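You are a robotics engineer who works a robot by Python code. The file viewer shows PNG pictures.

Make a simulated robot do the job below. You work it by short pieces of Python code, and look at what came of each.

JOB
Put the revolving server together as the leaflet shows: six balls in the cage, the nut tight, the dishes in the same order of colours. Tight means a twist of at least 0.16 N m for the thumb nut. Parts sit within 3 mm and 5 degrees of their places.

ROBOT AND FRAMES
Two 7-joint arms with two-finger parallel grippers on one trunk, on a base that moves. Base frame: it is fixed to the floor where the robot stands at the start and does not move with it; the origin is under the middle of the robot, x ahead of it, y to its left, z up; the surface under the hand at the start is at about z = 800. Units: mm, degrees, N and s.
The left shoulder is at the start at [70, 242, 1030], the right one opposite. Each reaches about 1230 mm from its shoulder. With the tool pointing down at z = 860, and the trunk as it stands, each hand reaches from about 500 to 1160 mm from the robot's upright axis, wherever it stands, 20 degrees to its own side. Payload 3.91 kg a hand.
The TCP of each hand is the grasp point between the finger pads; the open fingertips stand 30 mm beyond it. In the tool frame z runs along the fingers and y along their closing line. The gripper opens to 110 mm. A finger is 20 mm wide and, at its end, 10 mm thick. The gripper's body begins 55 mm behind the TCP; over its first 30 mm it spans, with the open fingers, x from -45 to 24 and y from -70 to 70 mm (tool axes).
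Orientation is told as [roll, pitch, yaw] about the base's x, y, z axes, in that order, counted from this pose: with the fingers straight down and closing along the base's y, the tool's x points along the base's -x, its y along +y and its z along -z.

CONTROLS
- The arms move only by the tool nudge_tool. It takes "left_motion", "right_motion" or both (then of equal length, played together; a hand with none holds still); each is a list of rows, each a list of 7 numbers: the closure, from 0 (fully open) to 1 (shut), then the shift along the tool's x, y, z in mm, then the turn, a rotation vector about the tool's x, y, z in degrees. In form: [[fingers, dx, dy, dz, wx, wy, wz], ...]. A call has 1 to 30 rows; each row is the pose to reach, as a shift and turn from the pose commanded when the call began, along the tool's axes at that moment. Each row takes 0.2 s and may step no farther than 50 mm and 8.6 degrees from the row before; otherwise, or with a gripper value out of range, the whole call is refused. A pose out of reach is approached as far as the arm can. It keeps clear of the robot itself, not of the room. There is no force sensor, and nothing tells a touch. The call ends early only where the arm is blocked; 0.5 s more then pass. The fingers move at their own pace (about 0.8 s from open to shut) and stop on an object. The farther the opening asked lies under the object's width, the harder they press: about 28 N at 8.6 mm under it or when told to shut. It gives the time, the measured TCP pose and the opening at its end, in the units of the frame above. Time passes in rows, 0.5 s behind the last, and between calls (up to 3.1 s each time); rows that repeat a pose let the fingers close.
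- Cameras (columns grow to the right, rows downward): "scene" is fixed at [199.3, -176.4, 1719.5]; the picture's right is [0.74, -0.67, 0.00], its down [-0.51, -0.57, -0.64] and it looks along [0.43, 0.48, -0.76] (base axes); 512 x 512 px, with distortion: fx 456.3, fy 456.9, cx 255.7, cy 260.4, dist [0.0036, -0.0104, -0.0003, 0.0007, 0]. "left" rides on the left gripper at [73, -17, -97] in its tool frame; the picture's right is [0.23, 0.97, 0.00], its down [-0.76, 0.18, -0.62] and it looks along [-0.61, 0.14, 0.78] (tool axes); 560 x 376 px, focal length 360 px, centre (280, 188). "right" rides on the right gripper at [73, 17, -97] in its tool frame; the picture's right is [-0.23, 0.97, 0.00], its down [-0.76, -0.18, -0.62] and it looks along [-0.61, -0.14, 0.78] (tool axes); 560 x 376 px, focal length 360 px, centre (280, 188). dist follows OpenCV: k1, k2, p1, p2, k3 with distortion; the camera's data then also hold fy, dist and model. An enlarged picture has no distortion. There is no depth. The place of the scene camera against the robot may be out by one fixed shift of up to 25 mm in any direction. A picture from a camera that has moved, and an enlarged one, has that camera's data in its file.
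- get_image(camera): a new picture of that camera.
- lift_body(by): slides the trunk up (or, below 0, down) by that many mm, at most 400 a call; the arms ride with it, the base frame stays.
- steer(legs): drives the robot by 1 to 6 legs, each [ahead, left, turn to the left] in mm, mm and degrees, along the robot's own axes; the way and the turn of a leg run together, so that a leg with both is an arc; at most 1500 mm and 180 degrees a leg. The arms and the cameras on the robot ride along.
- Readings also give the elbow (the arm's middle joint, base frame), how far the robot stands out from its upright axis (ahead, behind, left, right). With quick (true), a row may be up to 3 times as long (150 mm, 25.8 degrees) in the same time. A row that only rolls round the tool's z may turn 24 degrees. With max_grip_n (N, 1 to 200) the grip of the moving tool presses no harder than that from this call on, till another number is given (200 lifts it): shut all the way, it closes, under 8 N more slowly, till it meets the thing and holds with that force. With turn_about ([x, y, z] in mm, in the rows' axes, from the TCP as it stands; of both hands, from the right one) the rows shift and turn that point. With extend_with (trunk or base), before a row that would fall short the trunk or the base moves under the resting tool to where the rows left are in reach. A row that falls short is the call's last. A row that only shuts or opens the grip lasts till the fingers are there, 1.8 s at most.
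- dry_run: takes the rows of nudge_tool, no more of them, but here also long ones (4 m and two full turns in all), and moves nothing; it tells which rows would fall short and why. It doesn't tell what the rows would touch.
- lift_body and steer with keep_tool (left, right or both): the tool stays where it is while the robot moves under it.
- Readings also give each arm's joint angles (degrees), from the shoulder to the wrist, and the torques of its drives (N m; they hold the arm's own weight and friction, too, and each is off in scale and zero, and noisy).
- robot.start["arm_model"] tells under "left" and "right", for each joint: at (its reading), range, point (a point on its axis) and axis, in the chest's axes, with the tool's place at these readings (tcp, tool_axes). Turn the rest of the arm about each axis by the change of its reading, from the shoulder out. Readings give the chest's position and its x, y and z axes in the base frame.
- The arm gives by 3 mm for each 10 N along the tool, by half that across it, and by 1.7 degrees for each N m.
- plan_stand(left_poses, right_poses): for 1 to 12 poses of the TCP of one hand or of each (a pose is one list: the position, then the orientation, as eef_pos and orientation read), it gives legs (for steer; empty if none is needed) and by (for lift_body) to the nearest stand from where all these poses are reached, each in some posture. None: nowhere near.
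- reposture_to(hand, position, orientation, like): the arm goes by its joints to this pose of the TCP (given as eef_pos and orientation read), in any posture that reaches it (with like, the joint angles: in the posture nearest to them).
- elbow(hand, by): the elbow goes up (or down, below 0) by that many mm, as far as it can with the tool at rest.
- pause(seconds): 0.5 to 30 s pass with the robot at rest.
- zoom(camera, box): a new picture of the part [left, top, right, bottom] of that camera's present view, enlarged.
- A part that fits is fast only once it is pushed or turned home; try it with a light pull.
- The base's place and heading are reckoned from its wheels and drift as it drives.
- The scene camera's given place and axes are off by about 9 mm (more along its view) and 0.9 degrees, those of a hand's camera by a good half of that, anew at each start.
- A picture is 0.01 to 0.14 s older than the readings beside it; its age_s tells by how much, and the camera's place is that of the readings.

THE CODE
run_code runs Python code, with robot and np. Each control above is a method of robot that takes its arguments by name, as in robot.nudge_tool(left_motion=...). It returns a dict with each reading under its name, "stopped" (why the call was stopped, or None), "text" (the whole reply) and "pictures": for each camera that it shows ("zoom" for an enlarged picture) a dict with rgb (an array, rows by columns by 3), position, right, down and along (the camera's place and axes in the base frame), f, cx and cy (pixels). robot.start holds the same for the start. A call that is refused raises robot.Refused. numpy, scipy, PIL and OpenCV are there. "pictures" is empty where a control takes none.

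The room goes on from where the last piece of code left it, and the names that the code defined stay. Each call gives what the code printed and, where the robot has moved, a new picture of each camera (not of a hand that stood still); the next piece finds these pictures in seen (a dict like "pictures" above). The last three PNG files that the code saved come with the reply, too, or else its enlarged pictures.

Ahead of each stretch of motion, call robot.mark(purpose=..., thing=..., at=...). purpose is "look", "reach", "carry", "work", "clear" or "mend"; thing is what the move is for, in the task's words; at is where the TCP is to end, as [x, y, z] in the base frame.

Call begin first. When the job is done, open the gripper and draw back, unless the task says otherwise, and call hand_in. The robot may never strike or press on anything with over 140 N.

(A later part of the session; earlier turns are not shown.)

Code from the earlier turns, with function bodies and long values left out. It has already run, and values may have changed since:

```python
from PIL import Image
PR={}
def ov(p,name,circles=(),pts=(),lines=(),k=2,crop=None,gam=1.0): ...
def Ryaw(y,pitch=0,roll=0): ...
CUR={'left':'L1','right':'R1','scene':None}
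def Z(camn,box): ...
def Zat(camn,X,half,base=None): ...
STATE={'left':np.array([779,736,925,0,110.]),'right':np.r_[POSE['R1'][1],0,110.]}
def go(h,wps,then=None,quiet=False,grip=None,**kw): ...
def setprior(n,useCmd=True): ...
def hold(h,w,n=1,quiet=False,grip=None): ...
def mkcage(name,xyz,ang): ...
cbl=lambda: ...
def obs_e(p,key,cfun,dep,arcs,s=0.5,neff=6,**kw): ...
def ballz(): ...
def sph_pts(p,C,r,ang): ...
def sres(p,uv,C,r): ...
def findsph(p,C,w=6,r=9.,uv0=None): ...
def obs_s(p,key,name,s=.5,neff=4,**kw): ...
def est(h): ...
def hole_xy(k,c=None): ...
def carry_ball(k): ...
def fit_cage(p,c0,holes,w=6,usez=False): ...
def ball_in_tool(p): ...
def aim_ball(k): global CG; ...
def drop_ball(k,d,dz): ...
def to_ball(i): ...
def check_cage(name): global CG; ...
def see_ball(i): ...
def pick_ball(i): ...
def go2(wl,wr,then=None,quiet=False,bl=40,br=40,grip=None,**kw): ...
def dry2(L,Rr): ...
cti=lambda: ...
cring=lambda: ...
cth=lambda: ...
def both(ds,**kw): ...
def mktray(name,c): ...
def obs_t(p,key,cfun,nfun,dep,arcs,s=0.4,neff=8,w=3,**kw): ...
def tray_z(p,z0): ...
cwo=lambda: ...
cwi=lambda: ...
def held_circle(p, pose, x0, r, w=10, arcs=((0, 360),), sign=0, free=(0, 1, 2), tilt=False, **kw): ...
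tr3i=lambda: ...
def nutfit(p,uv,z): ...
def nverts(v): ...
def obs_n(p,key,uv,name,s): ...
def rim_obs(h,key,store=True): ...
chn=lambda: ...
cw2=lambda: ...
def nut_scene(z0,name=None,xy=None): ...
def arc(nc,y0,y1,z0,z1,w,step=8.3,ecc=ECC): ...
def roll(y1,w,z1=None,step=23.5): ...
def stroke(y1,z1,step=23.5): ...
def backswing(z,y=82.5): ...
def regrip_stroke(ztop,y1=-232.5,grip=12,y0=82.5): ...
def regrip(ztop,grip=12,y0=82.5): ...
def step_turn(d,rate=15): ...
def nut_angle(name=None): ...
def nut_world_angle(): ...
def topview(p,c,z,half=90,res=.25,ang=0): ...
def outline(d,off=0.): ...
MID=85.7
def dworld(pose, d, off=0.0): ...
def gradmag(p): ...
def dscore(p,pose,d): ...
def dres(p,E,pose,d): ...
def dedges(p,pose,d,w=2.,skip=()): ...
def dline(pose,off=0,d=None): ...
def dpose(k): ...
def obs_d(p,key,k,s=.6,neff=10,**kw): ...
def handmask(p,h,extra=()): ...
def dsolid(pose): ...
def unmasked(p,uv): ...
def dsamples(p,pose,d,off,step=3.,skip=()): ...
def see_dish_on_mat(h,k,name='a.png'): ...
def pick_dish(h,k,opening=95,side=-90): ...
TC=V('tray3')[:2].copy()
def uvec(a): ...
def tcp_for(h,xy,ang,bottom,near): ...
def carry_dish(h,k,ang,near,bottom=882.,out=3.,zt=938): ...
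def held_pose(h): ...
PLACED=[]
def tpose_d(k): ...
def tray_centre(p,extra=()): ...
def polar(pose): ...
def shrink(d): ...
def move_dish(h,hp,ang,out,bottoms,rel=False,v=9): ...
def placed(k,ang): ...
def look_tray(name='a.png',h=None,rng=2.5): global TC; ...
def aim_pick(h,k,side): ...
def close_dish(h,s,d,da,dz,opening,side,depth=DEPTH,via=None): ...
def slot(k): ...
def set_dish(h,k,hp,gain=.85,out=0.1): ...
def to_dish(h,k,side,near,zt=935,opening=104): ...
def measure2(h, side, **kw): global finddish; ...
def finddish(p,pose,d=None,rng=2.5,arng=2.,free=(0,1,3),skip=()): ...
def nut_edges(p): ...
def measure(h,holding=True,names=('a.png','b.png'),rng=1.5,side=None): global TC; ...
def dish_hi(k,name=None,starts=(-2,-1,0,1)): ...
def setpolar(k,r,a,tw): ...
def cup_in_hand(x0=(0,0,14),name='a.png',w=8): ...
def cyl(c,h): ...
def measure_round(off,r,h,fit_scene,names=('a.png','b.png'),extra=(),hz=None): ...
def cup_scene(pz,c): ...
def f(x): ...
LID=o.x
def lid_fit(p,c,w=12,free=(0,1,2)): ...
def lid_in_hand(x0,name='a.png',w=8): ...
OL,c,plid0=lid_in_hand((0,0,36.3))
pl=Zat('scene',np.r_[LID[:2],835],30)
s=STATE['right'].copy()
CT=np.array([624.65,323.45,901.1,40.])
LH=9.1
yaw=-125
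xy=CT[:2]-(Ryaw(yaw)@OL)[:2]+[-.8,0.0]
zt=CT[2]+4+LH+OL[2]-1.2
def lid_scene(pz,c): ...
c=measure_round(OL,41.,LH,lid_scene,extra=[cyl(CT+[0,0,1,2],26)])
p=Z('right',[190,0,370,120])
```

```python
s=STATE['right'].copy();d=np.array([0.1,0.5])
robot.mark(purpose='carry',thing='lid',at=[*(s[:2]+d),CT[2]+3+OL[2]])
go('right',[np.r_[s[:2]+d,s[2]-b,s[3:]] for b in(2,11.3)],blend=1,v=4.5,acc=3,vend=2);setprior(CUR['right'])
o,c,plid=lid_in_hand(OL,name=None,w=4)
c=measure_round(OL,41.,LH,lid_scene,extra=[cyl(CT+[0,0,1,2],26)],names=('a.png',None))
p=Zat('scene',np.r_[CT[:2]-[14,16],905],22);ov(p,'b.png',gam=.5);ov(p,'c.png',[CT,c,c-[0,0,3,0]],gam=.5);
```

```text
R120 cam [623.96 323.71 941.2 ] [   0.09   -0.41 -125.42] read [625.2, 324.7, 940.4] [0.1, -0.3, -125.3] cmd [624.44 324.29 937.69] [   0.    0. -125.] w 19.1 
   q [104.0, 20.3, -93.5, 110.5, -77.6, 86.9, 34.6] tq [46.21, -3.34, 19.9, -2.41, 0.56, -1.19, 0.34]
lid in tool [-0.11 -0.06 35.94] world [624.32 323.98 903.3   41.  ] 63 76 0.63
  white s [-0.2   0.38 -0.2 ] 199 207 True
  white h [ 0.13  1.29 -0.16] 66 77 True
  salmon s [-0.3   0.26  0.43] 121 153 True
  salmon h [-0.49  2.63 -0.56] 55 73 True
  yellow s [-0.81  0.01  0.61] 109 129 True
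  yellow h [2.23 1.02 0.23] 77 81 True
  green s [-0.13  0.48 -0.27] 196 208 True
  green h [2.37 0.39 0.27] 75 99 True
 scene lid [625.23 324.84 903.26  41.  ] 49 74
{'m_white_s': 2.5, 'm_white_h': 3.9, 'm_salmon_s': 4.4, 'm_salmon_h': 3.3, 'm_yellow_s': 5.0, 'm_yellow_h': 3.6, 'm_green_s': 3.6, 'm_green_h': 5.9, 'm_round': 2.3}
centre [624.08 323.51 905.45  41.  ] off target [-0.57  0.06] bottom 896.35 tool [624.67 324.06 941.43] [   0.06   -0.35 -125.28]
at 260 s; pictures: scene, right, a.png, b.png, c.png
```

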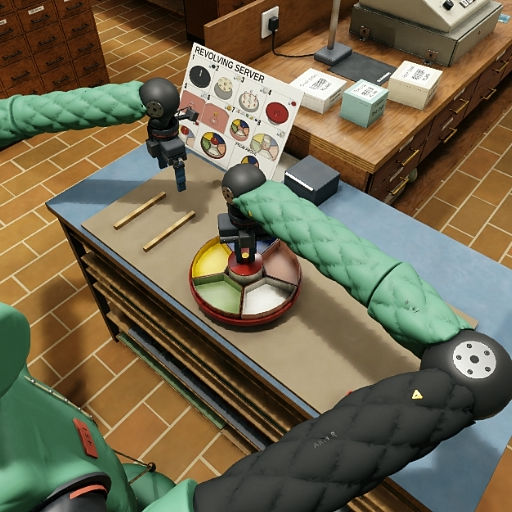

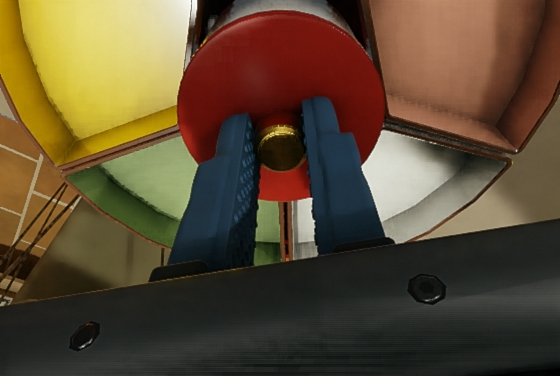

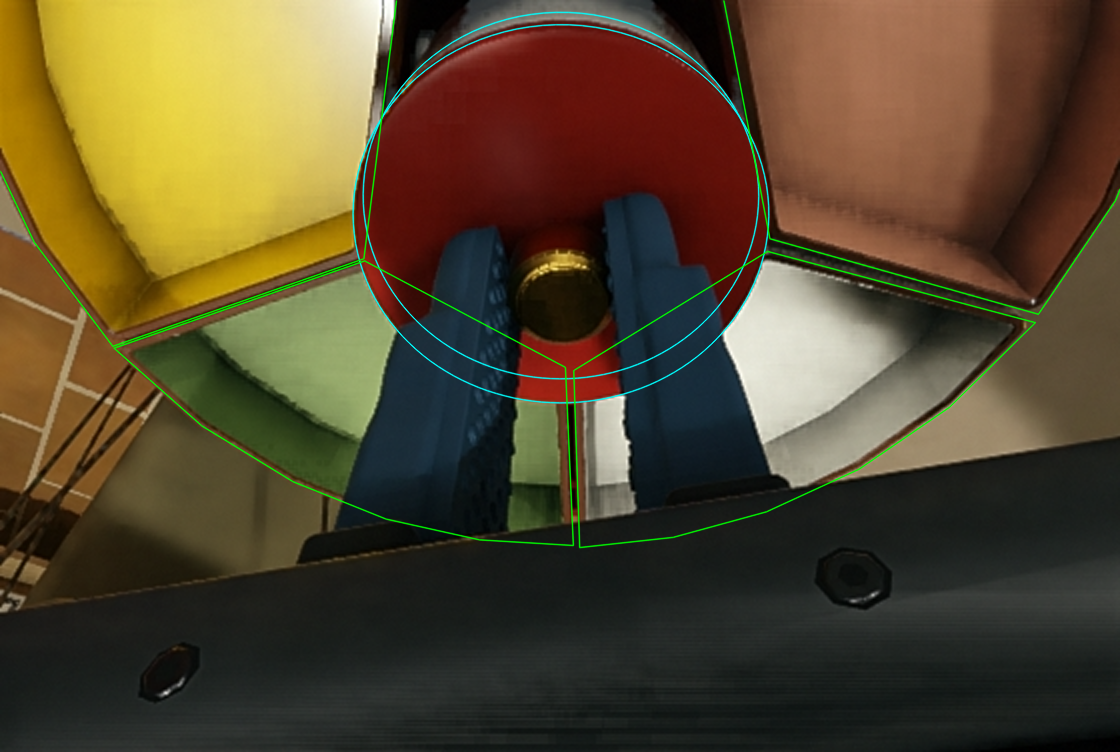

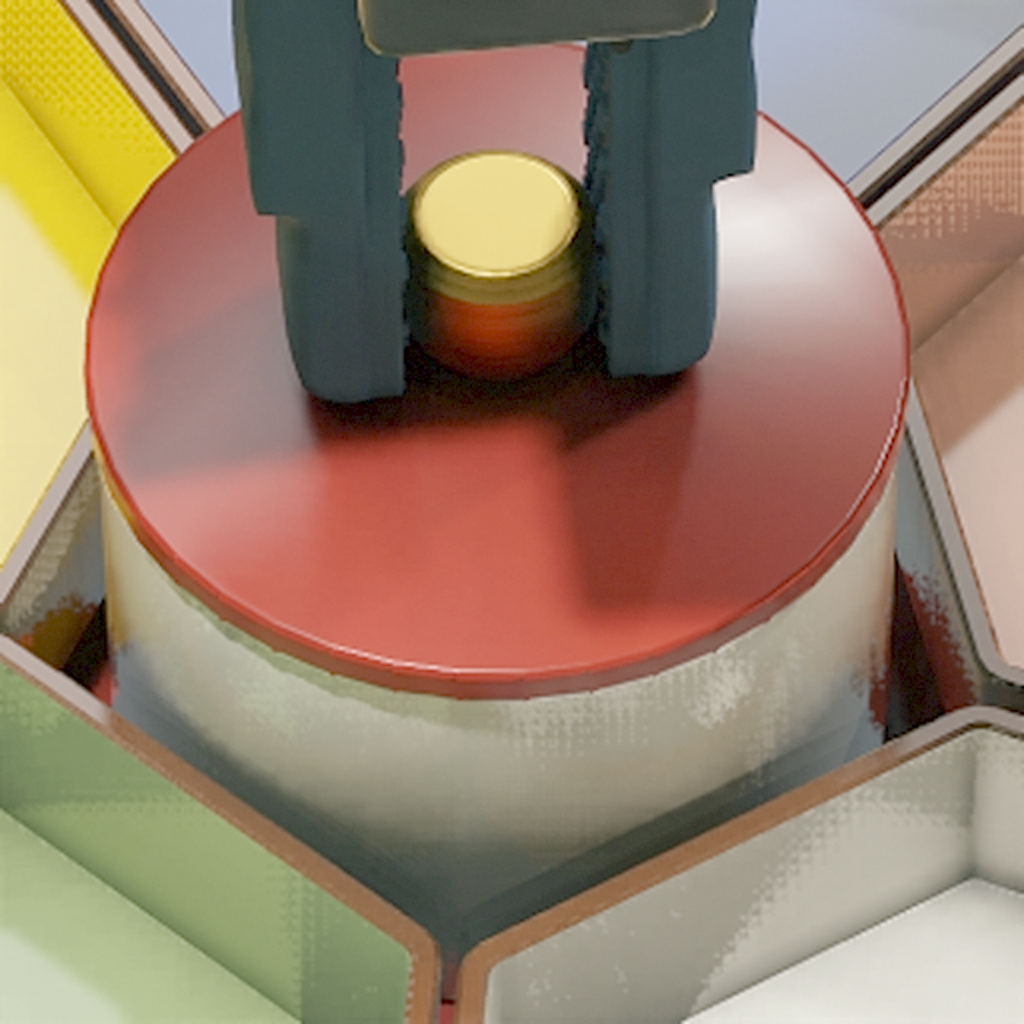

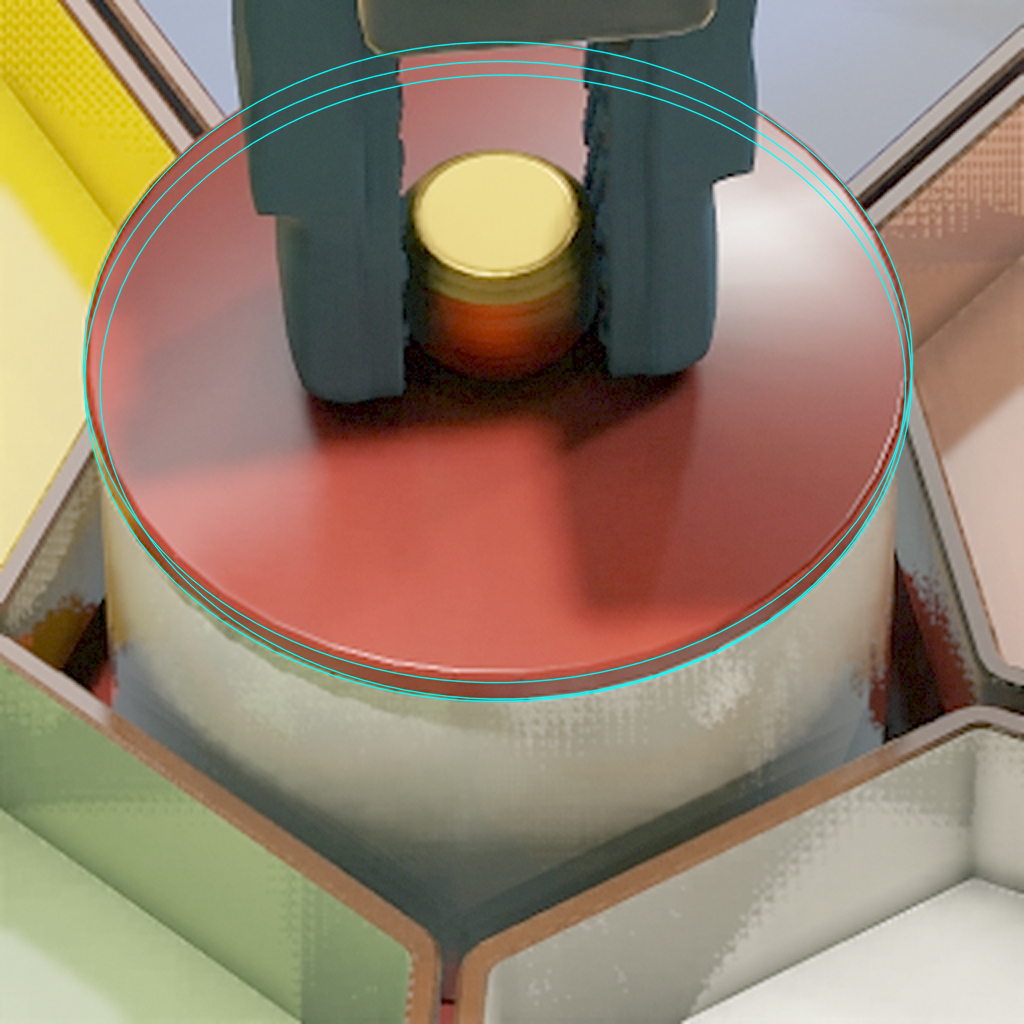

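```python
s=STATE['right'].copy()
robot.mark(purpose='clear',thing='lid',at=[680,60,1020])
hold('right',38,quiet=True)
go('right',[[s[0],s[1],1005,s[3],50],[680,60,1020,s[3],104]],blend=30,v=42,acc=11);setprior(CUR['right'])
pf=Zat('scene',np.r_[TC,872],66);ov(pf,'a.png')
pz=Zat('scene',np.r_[CT[:2],905],24);ov(pz,'b.png',gam=.7);
```

```text
R122 cam [ 678.85   60.27 1022.09] [  -0.21   -0.41 -125.07] read [679.2, 61.3, 1021.6] [-0.2, -0.3, -125.2] cmd [ 680.   60. 1020.] [   0.    0. -125.] w 103.7 
   q [108.0, 45.9, -91.1, 113.1, -73.9, 95.9, 13.0] tq [45.04, -9.68, 19.38, -4.04, 0.68, -0.71, 0.3]
at 264 s; pictures: scene, right, a.png, b.png
```

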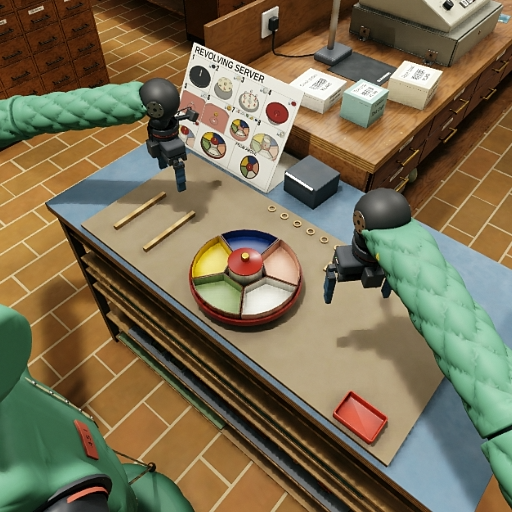

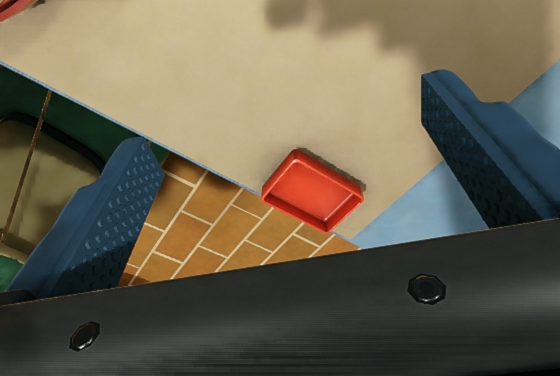

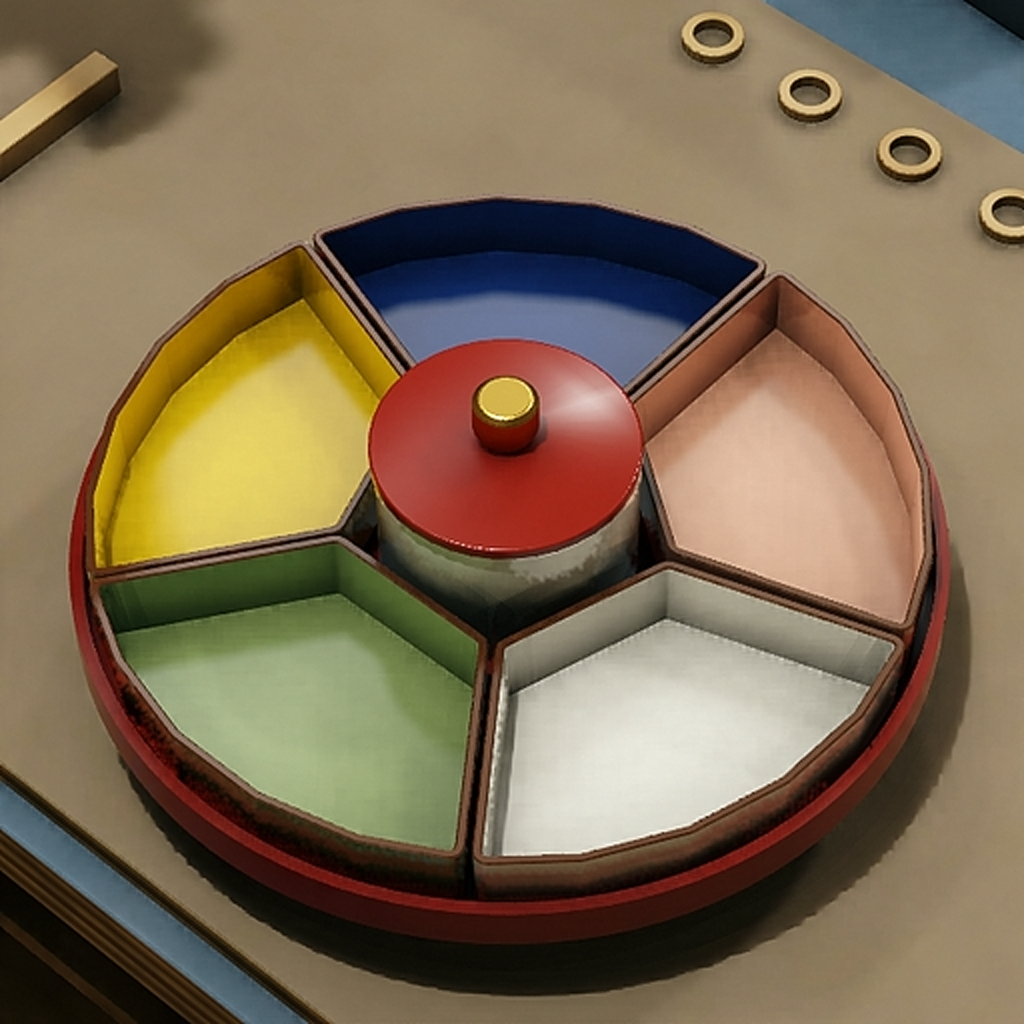

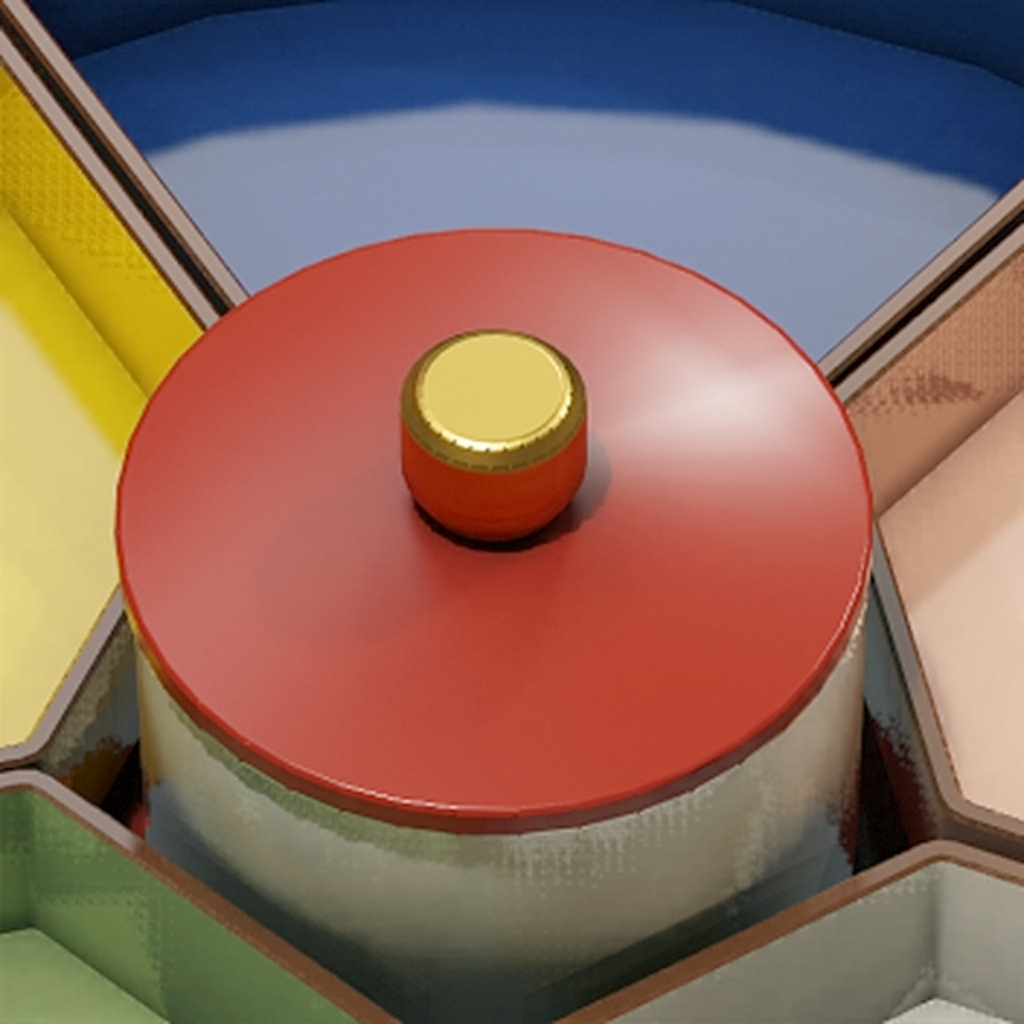

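```python
for k in PLACED:
    p=Zat('scene',tpose_d(k)[:3],43);p['mask']=handmask(p,'right',[cyl(np.r_[CT[:2],908,43],32)])
    pose,E,a,b=finddish(p,tpose_d(k),rng=.8,arng=.6);PR['t_'+k][0][:]=pose[[0,1,3]];print(k,polar(pose),a,b)
off={'white':0,'salmon':72,'blue':144,'yellow':216,'green':288};wrap=lambda a:(a+180)%360-180
A={k:wrap(polar(tpose_d(k))[1]-off[k]) for k in PLACED};m=np.mean(list(A.values()))
for k in PLACED: print(k,'off its place mm',np.linalg.norm(tpose_d(k)[:2]-TC-MID*uvec(m+off[k])).round(2),'deg',wrap(tpose_d(k)[3]-m-off[k]).round(2))
cl,u,rr=lid_fit(pf,np.r_[CT[:2],905.2,41.],w=5,free=(0,1));print('lid',cl,len(u),len(rr),'tray centre',TC)
a=robot.start['pictures']['scene']['rgb'];b=robot.get_image(camera='scene')['pictures']['scene']['rgb']
Image.fromarray(np.hstack([a,b])).resize((1536,768),Image.LANCZOS).save('a.png')
p=Z('scene',[165,35,315,200]);ov(p,'b.png');
```

```text
white [   0.44 -101.66    1.2 ] 193 207
salmon [ -0.71 -28.41  -1.12] 153 191
blue [-0.25 43.71 -0.4 ] 122 154
yellow [  0.03 115.92  -0.53] 159 181
green [   0.51 -173.55    0.87] 185 207
white off its place mm 1.37 deg 0.33
salmon off its place mm 0.91 deg -0.74
blue off its place mm 0.8 deg 0.11
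yellow off its place mm 1.08 deg 0.19
green off its place mm 1.23 deg 0.12
lid [624.17 324.08 905.2   41.  ] 112 120 tray centre [625.24 322.86]
at 264 s; pictures: a.png, b.png
```

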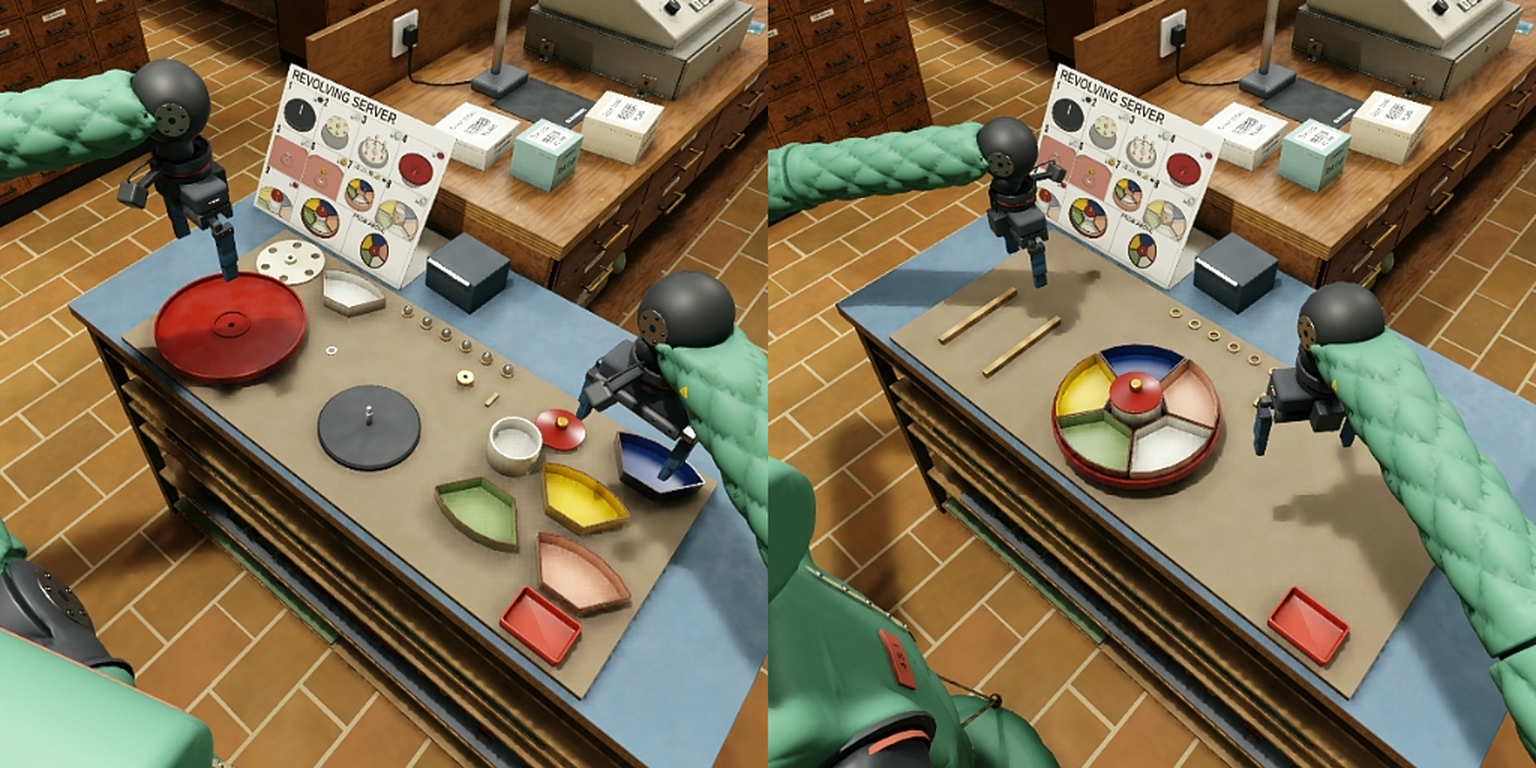

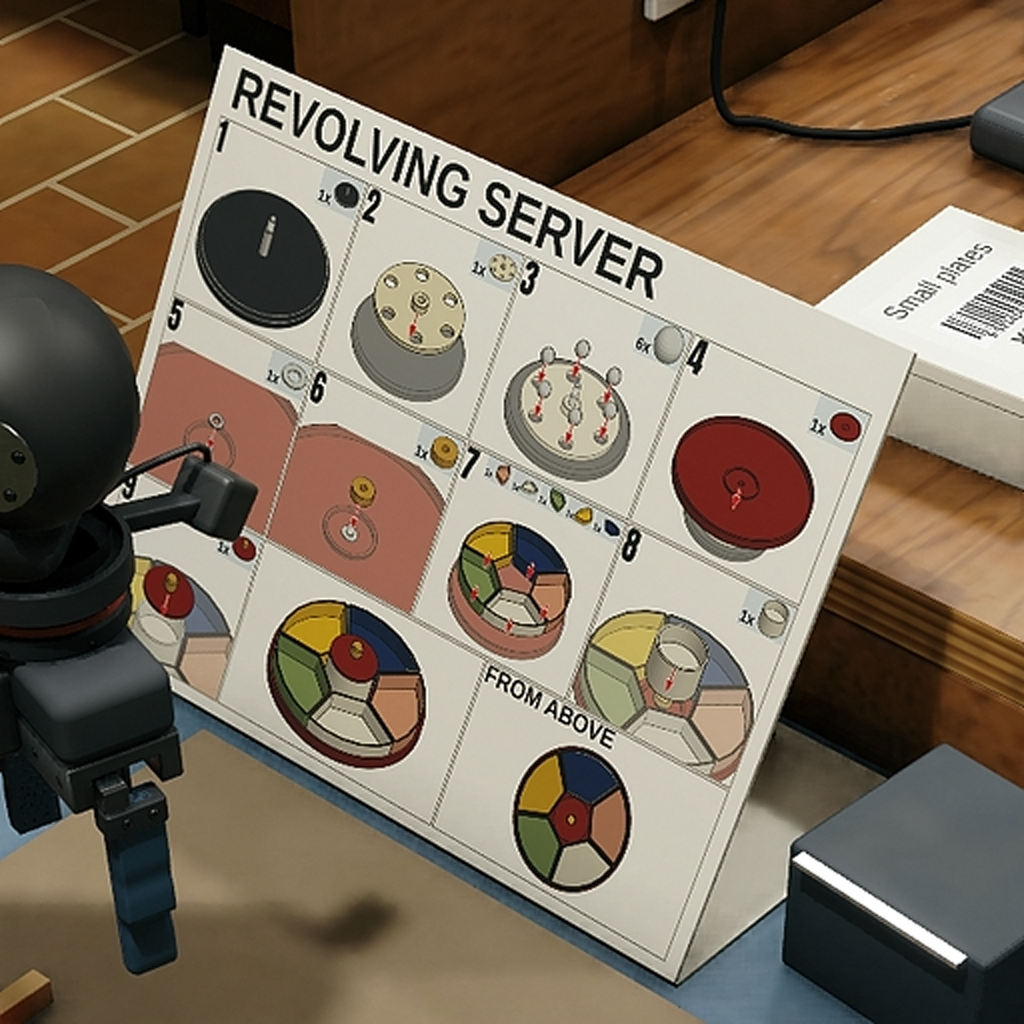

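Request:
hand_in()

```text
Handed in.
```

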